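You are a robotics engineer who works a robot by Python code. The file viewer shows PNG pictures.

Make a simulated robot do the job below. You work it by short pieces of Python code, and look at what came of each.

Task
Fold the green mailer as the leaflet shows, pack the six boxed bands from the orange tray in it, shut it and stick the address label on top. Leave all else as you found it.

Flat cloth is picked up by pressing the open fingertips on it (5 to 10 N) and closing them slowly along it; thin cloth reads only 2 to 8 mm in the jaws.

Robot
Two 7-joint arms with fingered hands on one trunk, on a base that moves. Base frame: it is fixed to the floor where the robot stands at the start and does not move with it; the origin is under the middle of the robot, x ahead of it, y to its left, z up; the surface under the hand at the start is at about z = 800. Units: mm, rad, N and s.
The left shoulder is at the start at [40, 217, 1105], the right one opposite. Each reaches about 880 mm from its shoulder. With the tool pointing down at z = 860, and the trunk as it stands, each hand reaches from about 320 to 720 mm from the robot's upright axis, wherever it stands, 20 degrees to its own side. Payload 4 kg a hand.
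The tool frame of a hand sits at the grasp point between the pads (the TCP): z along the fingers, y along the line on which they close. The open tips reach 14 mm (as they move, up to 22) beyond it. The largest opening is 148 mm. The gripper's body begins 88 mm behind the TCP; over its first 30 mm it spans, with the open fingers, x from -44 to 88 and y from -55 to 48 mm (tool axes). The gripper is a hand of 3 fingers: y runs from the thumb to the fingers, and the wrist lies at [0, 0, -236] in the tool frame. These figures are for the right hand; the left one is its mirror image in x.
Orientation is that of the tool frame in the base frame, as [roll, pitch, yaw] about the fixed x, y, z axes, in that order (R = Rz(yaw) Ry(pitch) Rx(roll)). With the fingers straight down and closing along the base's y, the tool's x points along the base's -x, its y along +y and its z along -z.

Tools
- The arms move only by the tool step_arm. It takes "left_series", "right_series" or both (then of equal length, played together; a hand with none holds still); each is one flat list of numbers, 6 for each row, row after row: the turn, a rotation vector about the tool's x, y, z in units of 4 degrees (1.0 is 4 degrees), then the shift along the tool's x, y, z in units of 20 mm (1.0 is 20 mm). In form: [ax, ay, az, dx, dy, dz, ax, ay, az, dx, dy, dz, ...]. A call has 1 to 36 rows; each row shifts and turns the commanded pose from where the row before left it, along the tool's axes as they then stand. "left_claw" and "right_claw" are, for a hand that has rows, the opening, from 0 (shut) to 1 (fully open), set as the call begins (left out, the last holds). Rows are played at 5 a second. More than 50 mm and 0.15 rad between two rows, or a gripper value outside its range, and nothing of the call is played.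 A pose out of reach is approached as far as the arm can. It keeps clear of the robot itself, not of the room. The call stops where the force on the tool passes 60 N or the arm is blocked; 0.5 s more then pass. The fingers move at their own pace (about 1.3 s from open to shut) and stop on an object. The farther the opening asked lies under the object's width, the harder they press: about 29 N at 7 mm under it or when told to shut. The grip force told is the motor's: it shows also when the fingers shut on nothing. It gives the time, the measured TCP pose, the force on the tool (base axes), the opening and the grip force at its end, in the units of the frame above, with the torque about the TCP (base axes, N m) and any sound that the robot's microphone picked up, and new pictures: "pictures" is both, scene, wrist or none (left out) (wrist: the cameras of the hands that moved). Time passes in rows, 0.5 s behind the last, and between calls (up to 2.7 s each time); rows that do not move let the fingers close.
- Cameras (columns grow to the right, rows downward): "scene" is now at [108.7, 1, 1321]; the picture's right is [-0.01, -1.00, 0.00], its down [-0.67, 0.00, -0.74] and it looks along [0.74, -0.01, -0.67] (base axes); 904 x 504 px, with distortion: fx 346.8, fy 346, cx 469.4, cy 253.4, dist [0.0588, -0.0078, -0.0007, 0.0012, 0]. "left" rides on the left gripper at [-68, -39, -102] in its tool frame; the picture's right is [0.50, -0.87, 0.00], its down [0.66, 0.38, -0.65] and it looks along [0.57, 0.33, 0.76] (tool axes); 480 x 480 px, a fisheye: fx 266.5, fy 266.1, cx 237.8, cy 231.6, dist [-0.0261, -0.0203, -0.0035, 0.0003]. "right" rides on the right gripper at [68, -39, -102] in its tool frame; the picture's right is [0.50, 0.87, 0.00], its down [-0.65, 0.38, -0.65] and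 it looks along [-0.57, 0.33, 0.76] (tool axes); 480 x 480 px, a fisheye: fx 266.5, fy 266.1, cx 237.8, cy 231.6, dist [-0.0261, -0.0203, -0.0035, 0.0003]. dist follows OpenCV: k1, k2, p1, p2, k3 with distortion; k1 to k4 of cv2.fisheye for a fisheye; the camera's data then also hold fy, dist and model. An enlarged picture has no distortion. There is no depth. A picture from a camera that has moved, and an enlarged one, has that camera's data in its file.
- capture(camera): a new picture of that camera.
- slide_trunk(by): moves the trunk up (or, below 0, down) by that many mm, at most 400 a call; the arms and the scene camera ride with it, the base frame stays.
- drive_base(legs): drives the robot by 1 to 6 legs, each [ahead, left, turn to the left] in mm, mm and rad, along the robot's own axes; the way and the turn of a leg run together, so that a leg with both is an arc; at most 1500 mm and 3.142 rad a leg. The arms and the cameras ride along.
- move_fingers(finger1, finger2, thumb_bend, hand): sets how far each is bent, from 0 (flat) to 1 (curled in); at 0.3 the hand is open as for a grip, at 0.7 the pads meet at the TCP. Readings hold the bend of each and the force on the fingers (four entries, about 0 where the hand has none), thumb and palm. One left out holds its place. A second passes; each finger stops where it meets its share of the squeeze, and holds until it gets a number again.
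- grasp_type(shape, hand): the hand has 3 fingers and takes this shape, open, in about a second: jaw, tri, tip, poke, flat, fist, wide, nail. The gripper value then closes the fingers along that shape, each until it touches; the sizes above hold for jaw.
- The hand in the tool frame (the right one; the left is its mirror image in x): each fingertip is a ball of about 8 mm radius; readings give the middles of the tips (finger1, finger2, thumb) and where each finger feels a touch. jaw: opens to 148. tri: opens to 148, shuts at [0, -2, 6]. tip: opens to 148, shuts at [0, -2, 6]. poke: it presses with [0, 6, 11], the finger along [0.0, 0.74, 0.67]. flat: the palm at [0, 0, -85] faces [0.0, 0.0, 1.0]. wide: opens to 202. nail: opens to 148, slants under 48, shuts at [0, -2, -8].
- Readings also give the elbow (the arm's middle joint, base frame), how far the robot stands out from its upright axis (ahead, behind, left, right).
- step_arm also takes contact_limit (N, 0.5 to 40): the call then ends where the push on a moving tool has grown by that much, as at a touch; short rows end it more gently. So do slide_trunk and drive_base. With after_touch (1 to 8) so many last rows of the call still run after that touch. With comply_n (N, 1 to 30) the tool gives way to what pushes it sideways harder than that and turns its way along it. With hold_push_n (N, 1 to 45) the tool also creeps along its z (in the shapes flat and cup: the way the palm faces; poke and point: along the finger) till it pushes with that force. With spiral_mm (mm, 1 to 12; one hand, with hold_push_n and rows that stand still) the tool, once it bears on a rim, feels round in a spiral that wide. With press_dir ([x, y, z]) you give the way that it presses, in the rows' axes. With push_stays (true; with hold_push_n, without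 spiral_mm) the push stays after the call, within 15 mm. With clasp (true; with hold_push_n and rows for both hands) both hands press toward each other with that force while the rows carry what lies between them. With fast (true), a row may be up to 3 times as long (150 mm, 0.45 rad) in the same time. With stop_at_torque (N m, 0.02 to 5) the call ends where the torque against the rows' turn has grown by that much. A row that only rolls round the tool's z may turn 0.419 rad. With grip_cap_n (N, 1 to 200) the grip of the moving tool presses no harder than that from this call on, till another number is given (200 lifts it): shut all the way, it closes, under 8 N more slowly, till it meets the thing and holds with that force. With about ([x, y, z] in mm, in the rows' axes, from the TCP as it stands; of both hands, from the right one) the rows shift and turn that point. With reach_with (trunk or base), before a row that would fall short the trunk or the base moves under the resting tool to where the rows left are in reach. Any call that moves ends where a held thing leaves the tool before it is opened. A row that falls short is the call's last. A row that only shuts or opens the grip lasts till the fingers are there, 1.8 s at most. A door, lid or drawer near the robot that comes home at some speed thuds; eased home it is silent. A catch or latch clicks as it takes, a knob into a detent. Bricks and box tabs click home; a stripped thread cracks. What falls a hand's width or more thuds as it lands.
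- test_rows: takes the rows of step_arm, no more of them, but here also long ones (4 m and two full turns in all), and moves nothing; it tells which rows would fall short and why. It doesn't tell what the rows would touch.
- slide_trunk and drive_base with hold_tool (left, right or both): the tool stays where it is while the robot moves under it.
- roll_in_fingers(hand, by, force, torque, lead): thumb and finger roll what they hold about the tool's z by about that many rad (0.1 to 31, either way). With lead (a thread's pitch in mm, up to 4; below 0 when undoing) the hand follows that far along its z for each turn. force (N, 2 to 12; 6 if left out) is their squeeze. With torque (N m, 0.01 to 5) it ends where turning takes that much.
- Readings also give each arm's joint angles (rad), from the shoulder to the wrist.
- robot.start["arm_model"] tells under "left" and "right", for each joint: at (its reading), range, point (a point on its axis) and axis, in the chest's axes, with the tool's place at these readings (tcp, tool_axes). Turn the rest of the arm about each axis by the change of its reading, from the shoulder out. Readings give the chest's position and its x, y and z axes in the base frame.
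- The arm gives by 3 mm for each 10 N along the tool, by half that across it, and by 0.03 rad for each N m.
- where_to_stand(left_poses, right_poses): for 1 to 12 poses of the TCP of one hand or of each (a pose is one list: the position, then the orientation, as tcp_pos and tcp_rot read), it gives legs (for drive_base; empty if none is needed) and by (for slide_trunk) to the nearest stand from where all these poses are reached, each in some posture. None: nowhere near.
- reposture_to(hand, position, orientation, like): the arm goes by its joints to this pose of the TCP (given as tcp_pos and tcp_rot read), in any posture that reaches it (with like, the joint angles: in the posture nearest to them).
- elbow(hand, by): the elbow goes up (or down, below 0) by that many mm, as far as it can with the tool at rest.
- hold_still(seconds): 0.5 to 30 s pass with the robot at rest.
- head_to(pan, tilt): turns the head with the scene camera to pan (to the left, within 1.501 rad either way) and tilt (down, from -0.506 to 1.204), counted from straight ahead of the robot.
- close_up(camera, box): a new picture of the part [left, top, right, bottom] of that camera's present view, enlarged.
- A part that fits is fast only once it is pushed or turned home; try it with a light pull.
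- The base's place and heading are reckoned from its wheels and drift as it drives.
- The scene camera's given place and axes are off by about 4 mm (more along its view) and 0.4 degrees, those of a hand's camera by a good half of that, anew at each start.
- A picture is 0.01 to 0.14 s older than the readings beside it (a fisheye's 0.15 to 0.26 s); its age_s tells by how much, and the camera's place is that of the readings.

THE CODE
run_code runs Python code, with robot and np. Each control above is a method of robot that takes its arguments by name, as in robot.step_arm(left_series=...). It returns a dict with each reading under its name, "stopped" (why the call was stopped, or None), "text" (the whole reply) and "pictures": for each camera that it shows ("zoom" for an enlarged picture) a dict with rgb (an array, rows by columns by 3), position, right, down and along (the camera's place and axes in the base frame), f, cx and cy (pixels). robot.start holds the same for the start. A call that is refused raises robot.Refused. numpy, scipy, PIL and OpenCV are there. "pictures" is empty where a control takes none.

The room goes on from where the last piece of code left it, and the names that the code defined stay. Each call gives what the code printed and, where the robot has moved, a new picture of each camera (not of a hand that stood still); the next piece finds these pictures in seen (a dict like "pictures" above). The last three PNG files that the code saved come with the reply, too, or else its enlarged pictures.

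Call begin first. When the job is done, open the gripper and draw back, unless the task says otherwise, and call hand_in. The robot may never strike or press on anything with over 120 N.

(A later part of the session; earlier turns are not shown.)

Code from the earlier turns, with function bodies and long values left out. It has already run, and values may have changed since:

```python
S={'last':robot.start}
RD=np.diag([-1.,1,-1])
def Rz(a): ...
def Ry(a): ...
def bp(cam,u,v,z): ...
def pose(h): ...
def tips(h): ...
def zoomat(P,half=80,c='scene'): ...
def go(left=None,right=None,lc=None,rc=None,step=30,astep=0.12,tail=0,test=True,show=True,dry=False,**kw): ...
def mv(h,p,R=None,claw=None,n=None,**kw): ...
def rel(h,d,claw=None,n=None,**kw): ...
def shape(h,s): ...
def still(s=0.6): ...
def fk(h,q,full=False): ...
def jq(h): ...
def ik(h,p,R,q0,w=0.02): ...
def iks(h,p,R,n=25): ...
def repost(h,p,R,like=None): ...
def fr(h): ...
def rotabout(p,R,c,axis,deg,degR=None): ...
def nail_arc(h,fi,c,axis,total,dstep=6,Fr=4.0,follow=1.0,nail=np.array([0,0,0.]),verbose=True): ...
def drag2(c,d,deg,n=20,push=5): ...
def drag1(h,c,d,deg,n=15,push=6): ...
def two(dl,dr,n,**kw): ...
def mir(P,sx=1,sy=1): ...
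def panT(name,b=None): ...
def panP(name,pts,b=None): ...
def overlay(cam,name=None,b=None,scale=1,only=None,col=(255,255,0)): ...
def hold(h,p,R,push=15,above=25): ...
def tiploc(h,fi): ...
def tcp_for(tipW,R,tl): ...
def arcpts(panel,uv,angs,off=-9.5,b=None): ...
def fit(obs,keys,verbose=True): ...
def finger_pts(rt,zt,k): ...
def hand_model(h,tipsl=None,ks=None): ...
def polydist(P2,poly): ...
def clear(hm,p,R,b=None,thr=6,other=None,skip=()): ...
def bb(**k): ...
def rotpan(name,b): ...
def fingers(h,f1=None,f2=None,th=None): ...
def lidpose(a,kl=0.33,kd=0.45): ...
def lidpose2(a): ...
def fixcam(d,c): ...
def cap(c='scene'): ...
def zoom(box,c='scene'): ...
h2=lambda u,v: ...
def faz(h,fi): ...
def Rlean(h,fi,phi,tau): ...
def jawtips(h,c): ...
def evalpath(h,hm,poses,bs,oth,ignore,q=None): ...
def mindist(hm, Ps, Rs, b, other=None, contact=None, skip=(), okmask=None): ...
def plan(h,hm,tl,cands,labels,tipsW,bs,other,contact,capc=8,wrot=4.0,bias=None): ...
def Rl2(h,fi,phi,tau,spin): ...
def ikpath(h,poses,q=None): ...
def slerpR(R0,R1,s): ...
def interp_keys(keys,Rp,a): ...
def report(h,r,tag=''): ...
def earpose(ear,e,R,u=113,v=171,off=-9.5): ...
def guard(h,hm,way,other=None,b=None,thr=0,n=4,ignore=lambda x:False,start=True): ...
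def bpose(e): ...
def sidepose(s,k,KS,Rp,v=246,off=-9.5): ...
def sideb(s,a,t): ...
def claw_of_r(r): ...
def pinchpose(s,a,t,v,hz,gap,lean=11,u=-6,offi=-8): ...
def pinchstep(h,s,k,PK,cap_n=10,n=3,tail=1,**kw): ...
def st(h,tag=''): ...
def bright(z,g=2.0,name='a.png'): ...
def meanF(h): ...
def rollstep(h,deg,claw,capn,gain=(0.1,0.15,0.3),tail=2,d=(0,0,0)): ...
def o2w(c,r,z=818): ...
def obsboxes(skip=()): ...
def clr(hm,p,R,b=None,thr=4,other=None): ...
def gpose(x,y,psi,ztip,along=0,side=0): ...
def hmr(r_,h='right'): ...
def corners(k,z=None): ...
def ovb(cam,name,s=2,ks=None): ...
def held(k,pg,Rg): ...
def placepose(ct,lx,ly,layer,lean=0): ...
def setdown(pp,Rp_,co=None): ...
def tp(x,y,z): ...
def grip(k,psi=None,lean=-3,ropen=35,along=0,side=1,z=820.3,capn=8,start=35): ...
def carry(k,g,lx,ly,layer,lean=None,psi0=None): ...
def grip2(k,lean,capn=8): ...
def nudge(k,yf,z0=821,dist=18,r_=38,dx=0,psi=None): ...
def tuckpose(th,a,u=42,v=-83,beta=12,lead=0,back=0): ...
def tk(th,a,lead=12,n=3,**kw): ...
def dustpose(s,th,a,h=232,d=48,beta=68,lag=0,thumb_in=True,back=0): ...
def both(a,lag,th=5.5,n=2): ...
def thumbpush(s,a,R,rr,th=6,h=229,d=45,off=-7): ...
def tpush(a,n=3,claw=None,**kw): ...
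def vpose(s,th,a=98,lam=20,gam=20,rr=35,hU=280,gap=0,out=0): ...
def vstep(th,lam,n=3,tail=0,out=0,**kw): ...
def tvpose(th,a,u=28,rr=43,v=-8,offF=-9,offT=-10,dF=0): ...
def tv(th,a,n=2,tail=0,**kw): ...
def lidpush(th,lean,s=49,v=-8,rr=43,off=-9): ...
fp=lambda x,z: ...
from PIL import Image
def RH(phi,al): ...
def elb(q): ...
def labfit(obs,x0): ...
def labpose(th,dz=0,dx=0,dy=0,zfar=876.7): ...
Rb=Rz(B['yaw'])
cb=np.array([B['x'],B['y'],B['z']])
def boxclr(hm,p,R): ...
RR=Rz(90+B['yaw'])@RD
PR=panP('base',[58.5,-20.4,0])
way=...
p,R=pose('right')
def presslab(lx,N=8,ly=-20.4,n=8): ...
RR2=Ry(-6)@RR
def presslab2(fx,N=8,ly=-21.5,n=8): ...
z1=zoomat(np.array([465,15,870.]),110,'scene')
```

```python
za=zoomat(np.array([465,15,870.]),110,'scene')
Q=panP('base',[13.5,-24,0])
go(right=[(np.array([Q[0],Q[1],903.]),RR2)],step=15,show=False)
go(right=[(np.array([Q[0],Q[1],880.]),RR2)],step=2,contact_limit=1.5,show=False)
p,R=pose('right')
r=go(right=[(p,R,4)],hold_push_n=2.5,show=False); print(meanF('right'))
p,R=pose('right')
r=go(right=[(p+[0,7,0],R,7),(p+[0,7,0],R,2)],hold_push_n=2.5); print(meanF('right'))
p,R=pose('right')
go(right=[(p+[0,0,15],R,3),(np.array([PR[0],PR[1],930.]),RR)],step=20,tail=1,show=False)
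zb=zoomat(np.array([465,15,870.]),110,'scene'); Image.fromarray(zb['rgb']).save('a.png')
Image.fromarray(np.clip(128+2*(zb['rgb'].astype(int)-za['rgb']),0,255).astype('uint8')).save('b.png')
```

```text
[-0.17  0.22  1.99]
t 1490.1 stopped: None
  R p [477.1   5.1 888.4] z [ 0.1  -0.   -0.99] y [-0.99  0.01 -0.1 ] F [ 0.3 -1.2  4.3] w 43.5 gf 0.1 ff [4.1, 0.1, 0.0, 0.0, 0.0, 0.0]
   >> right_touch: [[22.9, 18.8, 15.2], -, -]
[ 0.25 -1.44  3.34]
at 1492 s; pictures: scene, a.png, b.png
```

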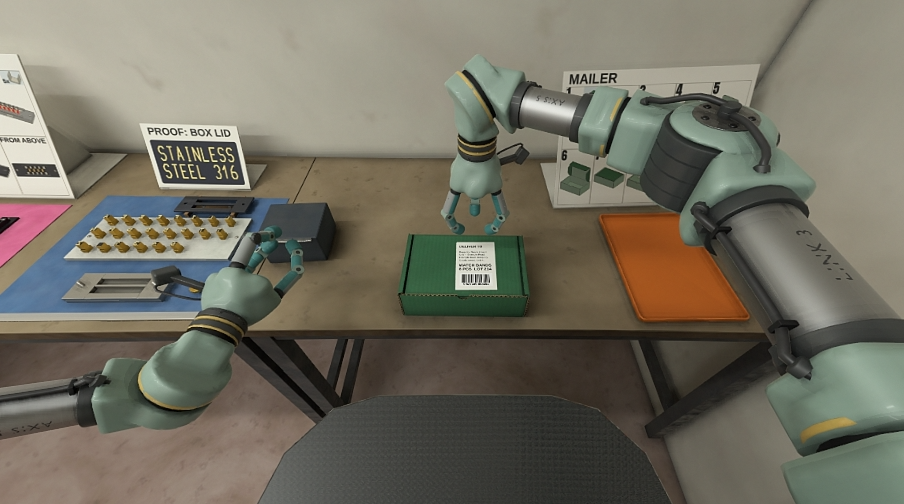

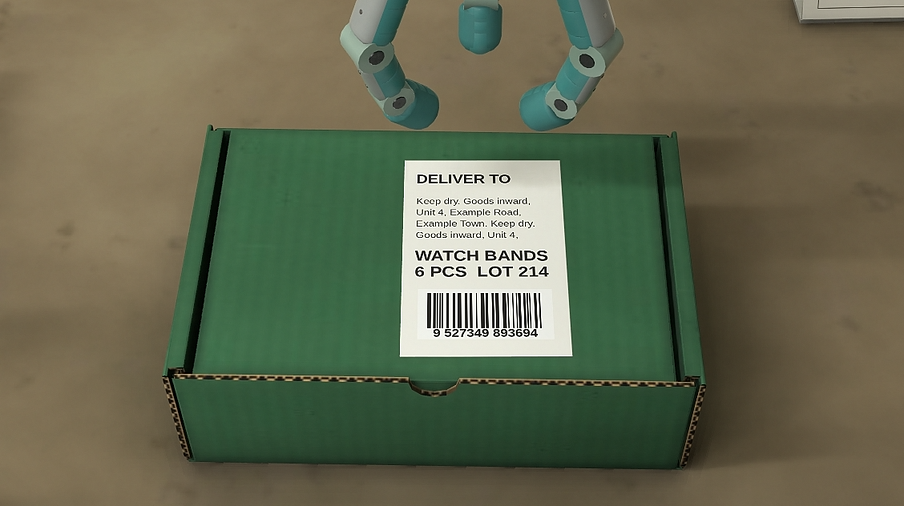

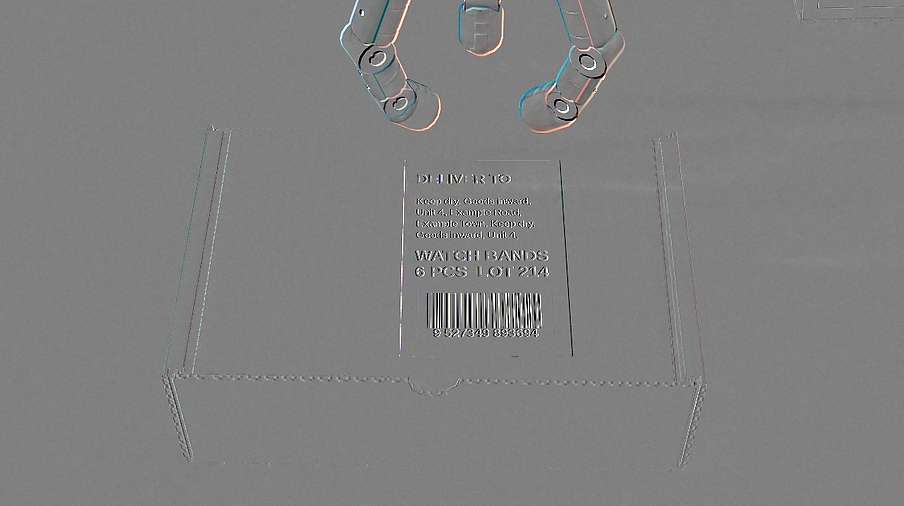

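```python
RR3=Ry(10)@RR
Q=panP('base',[10,-24,0]); 
go(right=[(np.array([PR[0]-60,PR[1],935.]),RR3)],rc=claw_of_r(55),step=15,tail=3,show=False)
t=tips('right'); p,R=pose('right'); off=t[2]-p; print(t,off)
top=np.array([Q[0],Q[1],900.])-off
go(right=[(top,RR3)],step=12,show=False)
go(right=[(top-[0,0,24],RR3)],step=2,contact_limit=1.5,show=False)
p,R=pose('right')
r=go(right=[(p,R,4)],hold_push_n=2.5,show=False); print(meanF('right'),tips('right'))
for k in range(3):
    p,R=pose('right')
    r=go(right=[(p+[0,3,0],R,3),(p+[0,3,0],R,2)],hold_push_n=2.5,show=False); print(meanF('right'),tips('right')[2],r.get('right_finger forces'))
p,R=pose('right')
go(right=[(p+[0,0,15],R,3),(np.array([PR[0],PR[1],945.]),RR)],step=20,tail=1,show=False)
zc=zoomat(np.array([465,15,870.]),110,'scene'); Image.fromarray(zc['rgb']).save('a.png')
Image.fromarray(np.clip(128+2*(zc['rgb'].astype(int)-zb['rgb']),0,255).astype('uint8')).save('b.png')
```

```text
[[434.57 -44.83 934.33]
 [434.67  50.48 934.3 ]
 [516.48   1.96 920.01]] [ 53.24  -0.49 -15.29]
[-0.53 -0.37  1.92] [[391.5  -46.48 896.1 ]
 [391.6   48.83 896.16]
 [474.69  -1.   881.75]]
[-0.21 -0.83  2.76] [474.56   1.22 880.29] [0.0, 0.0, 0.0, 0.0, 2.3, 0.1]
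[-0.08 -0.73  1.15] [473.18   5.26 882.18] [0.0, 0.1, 0.0, 0.0, 0.9, 0.0]
[ 0.19 -0.81  1.81] [474.46   8.83 880.39] [0.0, 0.0, 0.0, 0.1, 0.4, 0.0]
at 1506 s; pictures: scene, right, a.png, b.png
```

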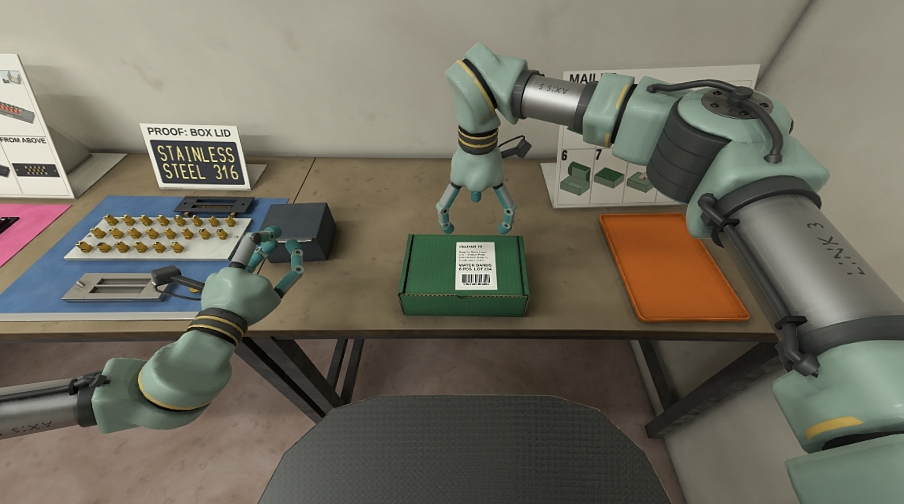

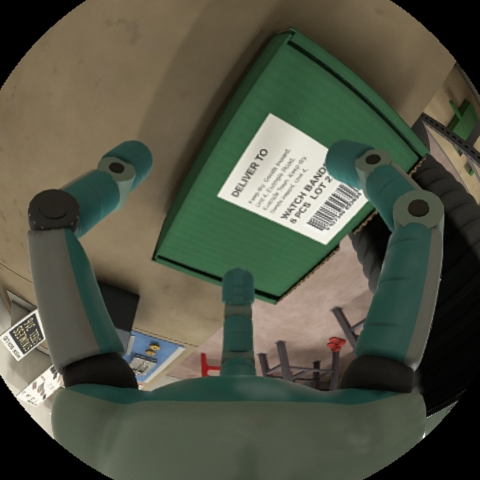

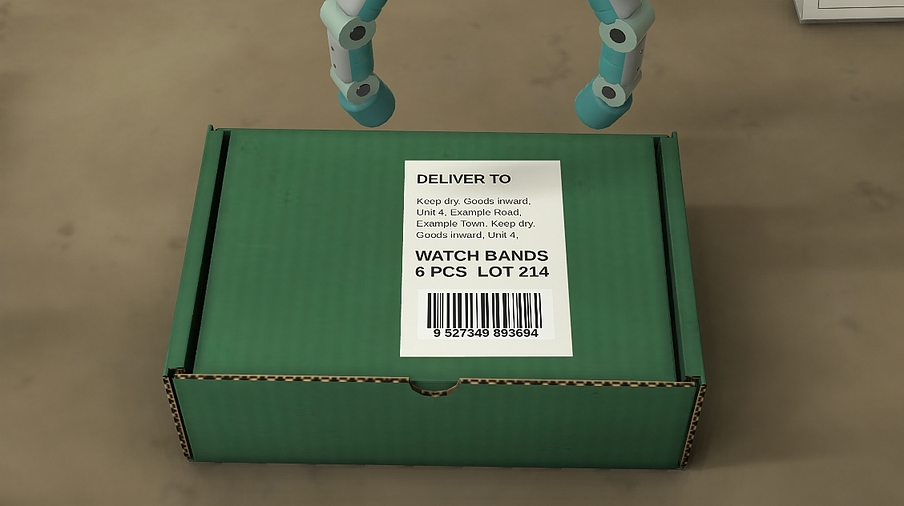

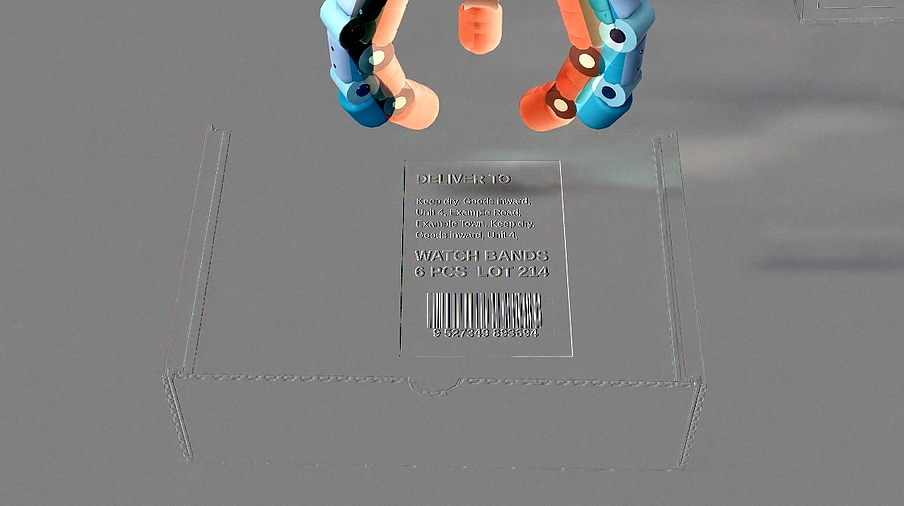

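```python
go(right=[(np.array([PR[0]-20,PR[1]-20,1005.]),RR),(np.array([400,-250,1020.]),Rz(60)@RD),(np.array([260,-400,1020.]),Rz(30)@RD)],rc=1,step=28)
go(left=[(np.array([440,420,1020.]),RH(-5,0))],step=20)
repost('left',np.array([280,450,1020.]),Rz(170)@RD,like=[1.895,1.559,-1.784,2.217,-2.18,2.033,1.37])
p,R=pose('left'); go(left=[(p,R,6)],lc=1,grip_cap_n=200)
still(3)
z1=zoomat(np.array([465,23,850.]),110,'scene'); Image.fromarray(z1['rgb']).save('a.png')
overlay(z1,'b.png')
zr=zoomat(np.array([465,23,850.]),150,'right'); Image.fromarray(zr['rgb']).save('c.png')
```

```text
t 1511.3 stopped: None
  R p [ 260.3 -399.5 1020.3] z [ 0.    0.01 -1.  ] y [-0.5   0.87  0.  ] F [ 0.4  0.6 -0.3] w 146.6 gf 0.1 ff [0.0, 0.0, 0.0, 0.1, 0.0, 0.0]
t 1513.1 stopped: None
  L p [ 440.2  420.1 1019.9] z [ 1.   -0.09  0.  ] y [ 0. -0. -1.] F [-0.2 -0.4  0.4] w 19.1 gf 0.1 ff [0.0, 0.0, 0.0, 0.0, 0.0, 0.1]
t 1518.1 stopped: None
  L p [ 279.6  449.8 1019.9] z [-0. -0. -1.] y [-0.17 -0.99  0.  ] F [ 0.4 -0.5  0.2] w 19.1 gf 0.1 ff [0.0, 0.0, 0.1, 0.0, 0.0, 0.0]
[ 1.72  1.48 -1.48  2.13 -2.21  2.21  1.28]
t 1520.7 stopped: None
  L p [ 279.7  449.7 1019.9] z [-0. -0. -1.] y [-0.18 -0.98  0.  ] F [-0.2 -0.4 -0.7] w 146.3 gf 0.1 ff [0.1, 0.0, 0.1, 0.0, 0.0, 0.0]
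at 1524 s; pictures: scene, right, left, a.png, b.png, c.png
```

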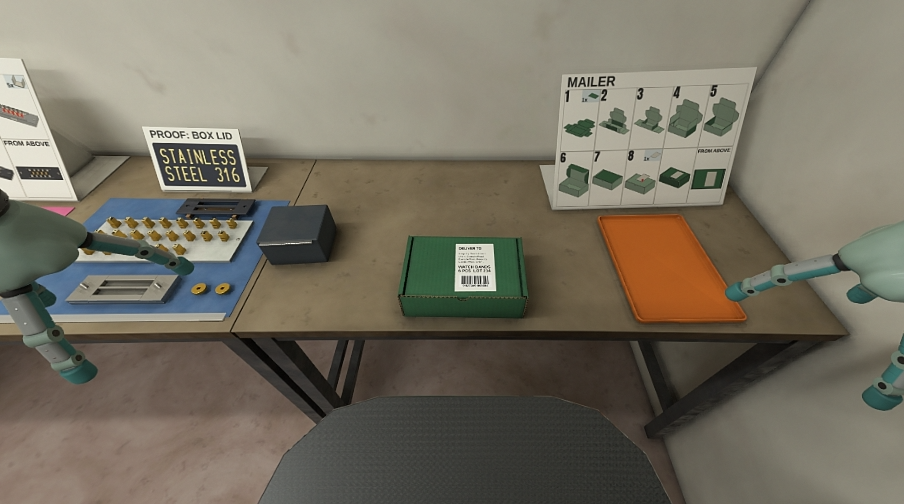

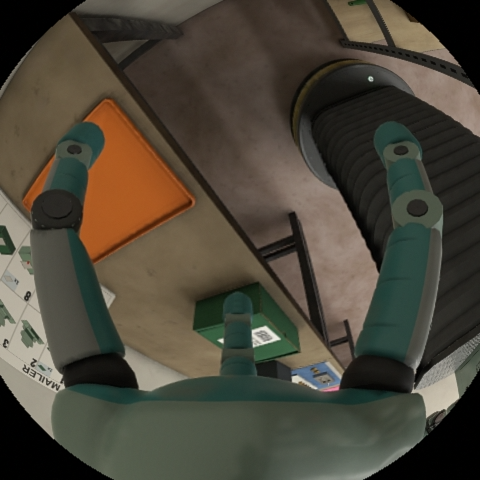

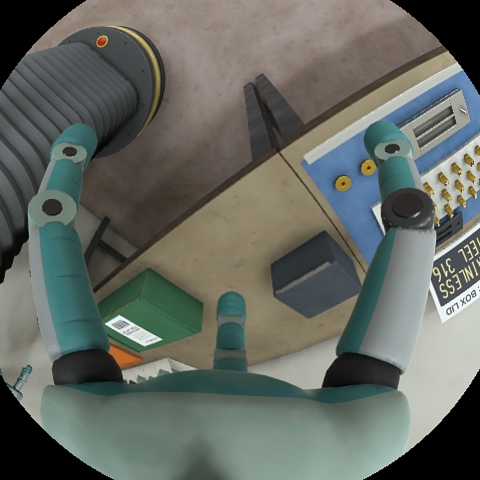

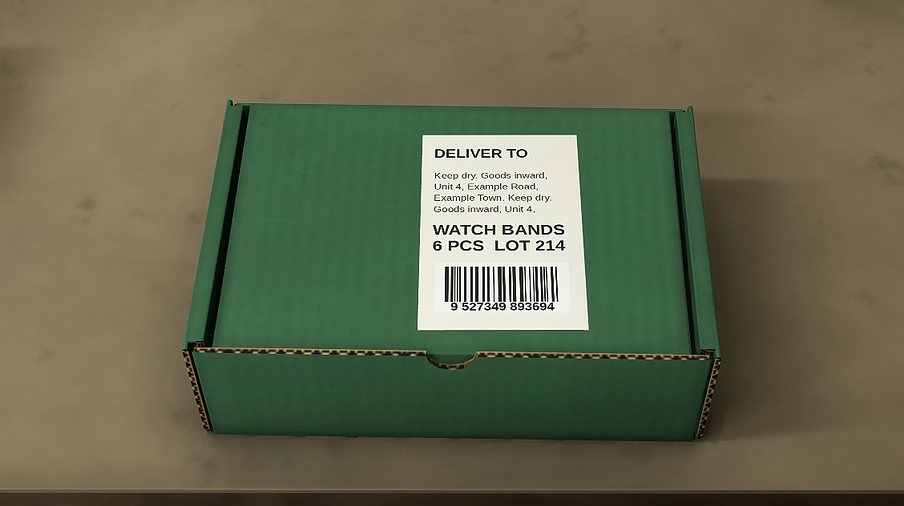

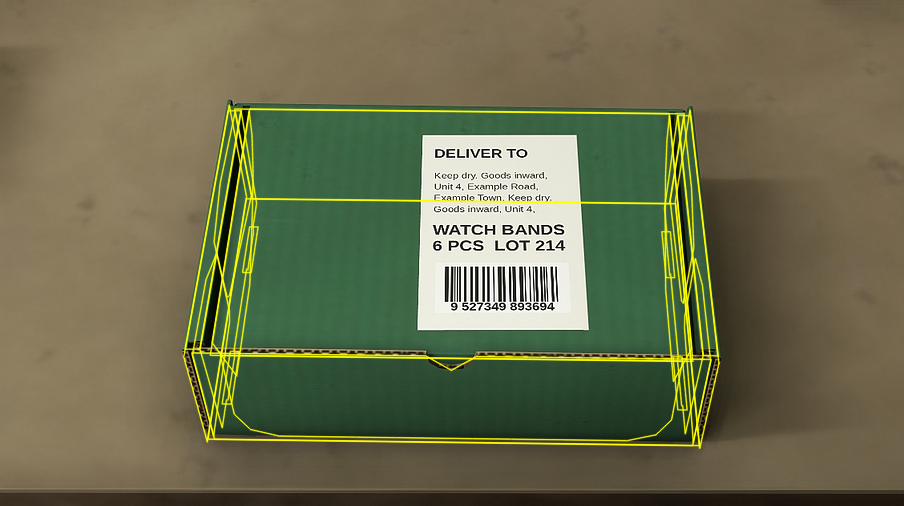

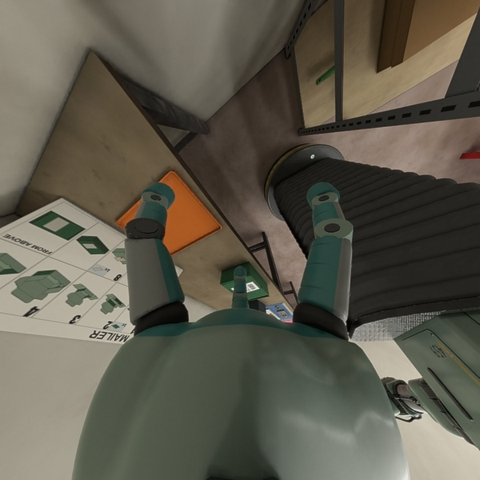

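```python
still(20); print(S['last'].get('t'))
z9=zoomat(np.array([465,23,850.]),110,'scene')
Image.fromarray(np.clip(128+2*(z9['rgb'].astype(int)-z1['rgb']),0,255).astype('uint8')).save('b.png')
Image.fromarray(robot.start['pictures']['scene']['rgb']).save('a.png')
```

```text
1543.7
at 1544 s; pictures: scene, b.png, a.png
```

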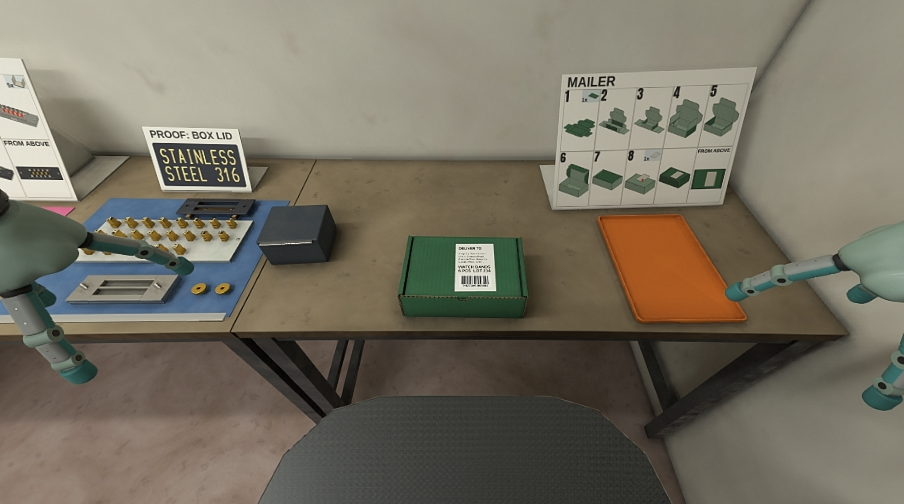

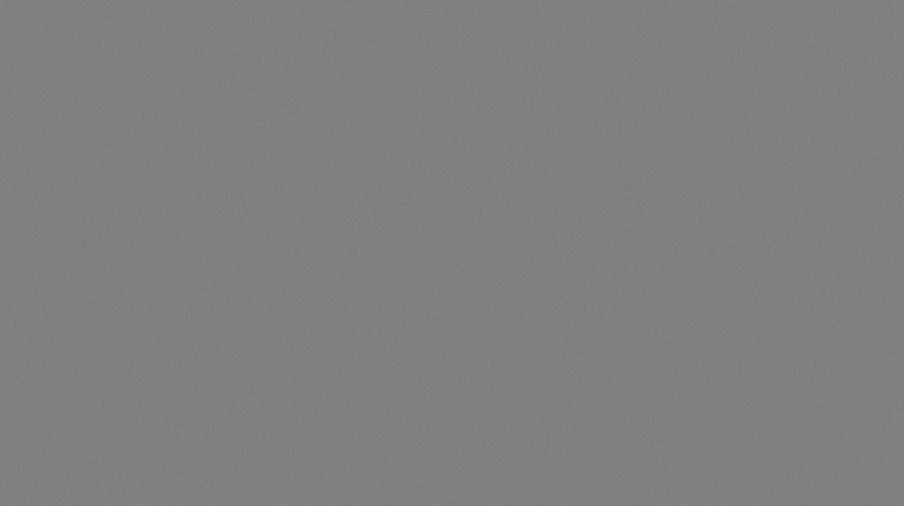

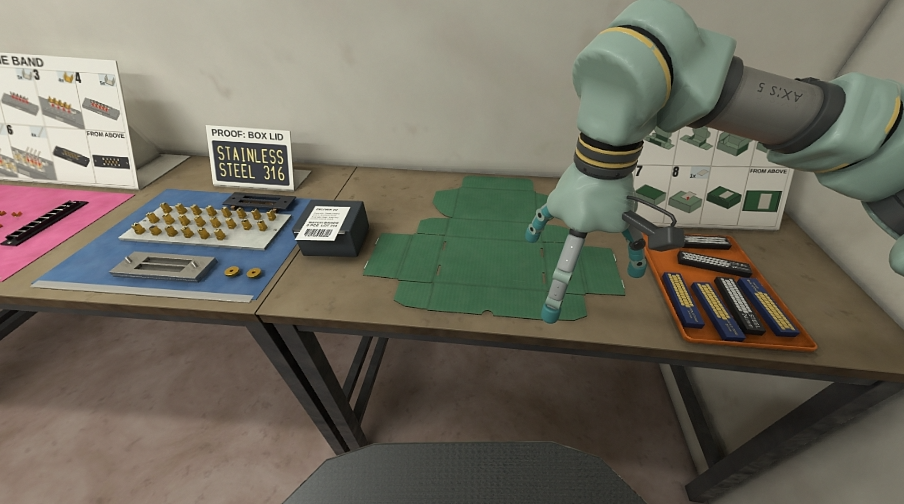

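Request:
hand_in()

```text
Handed in.
```

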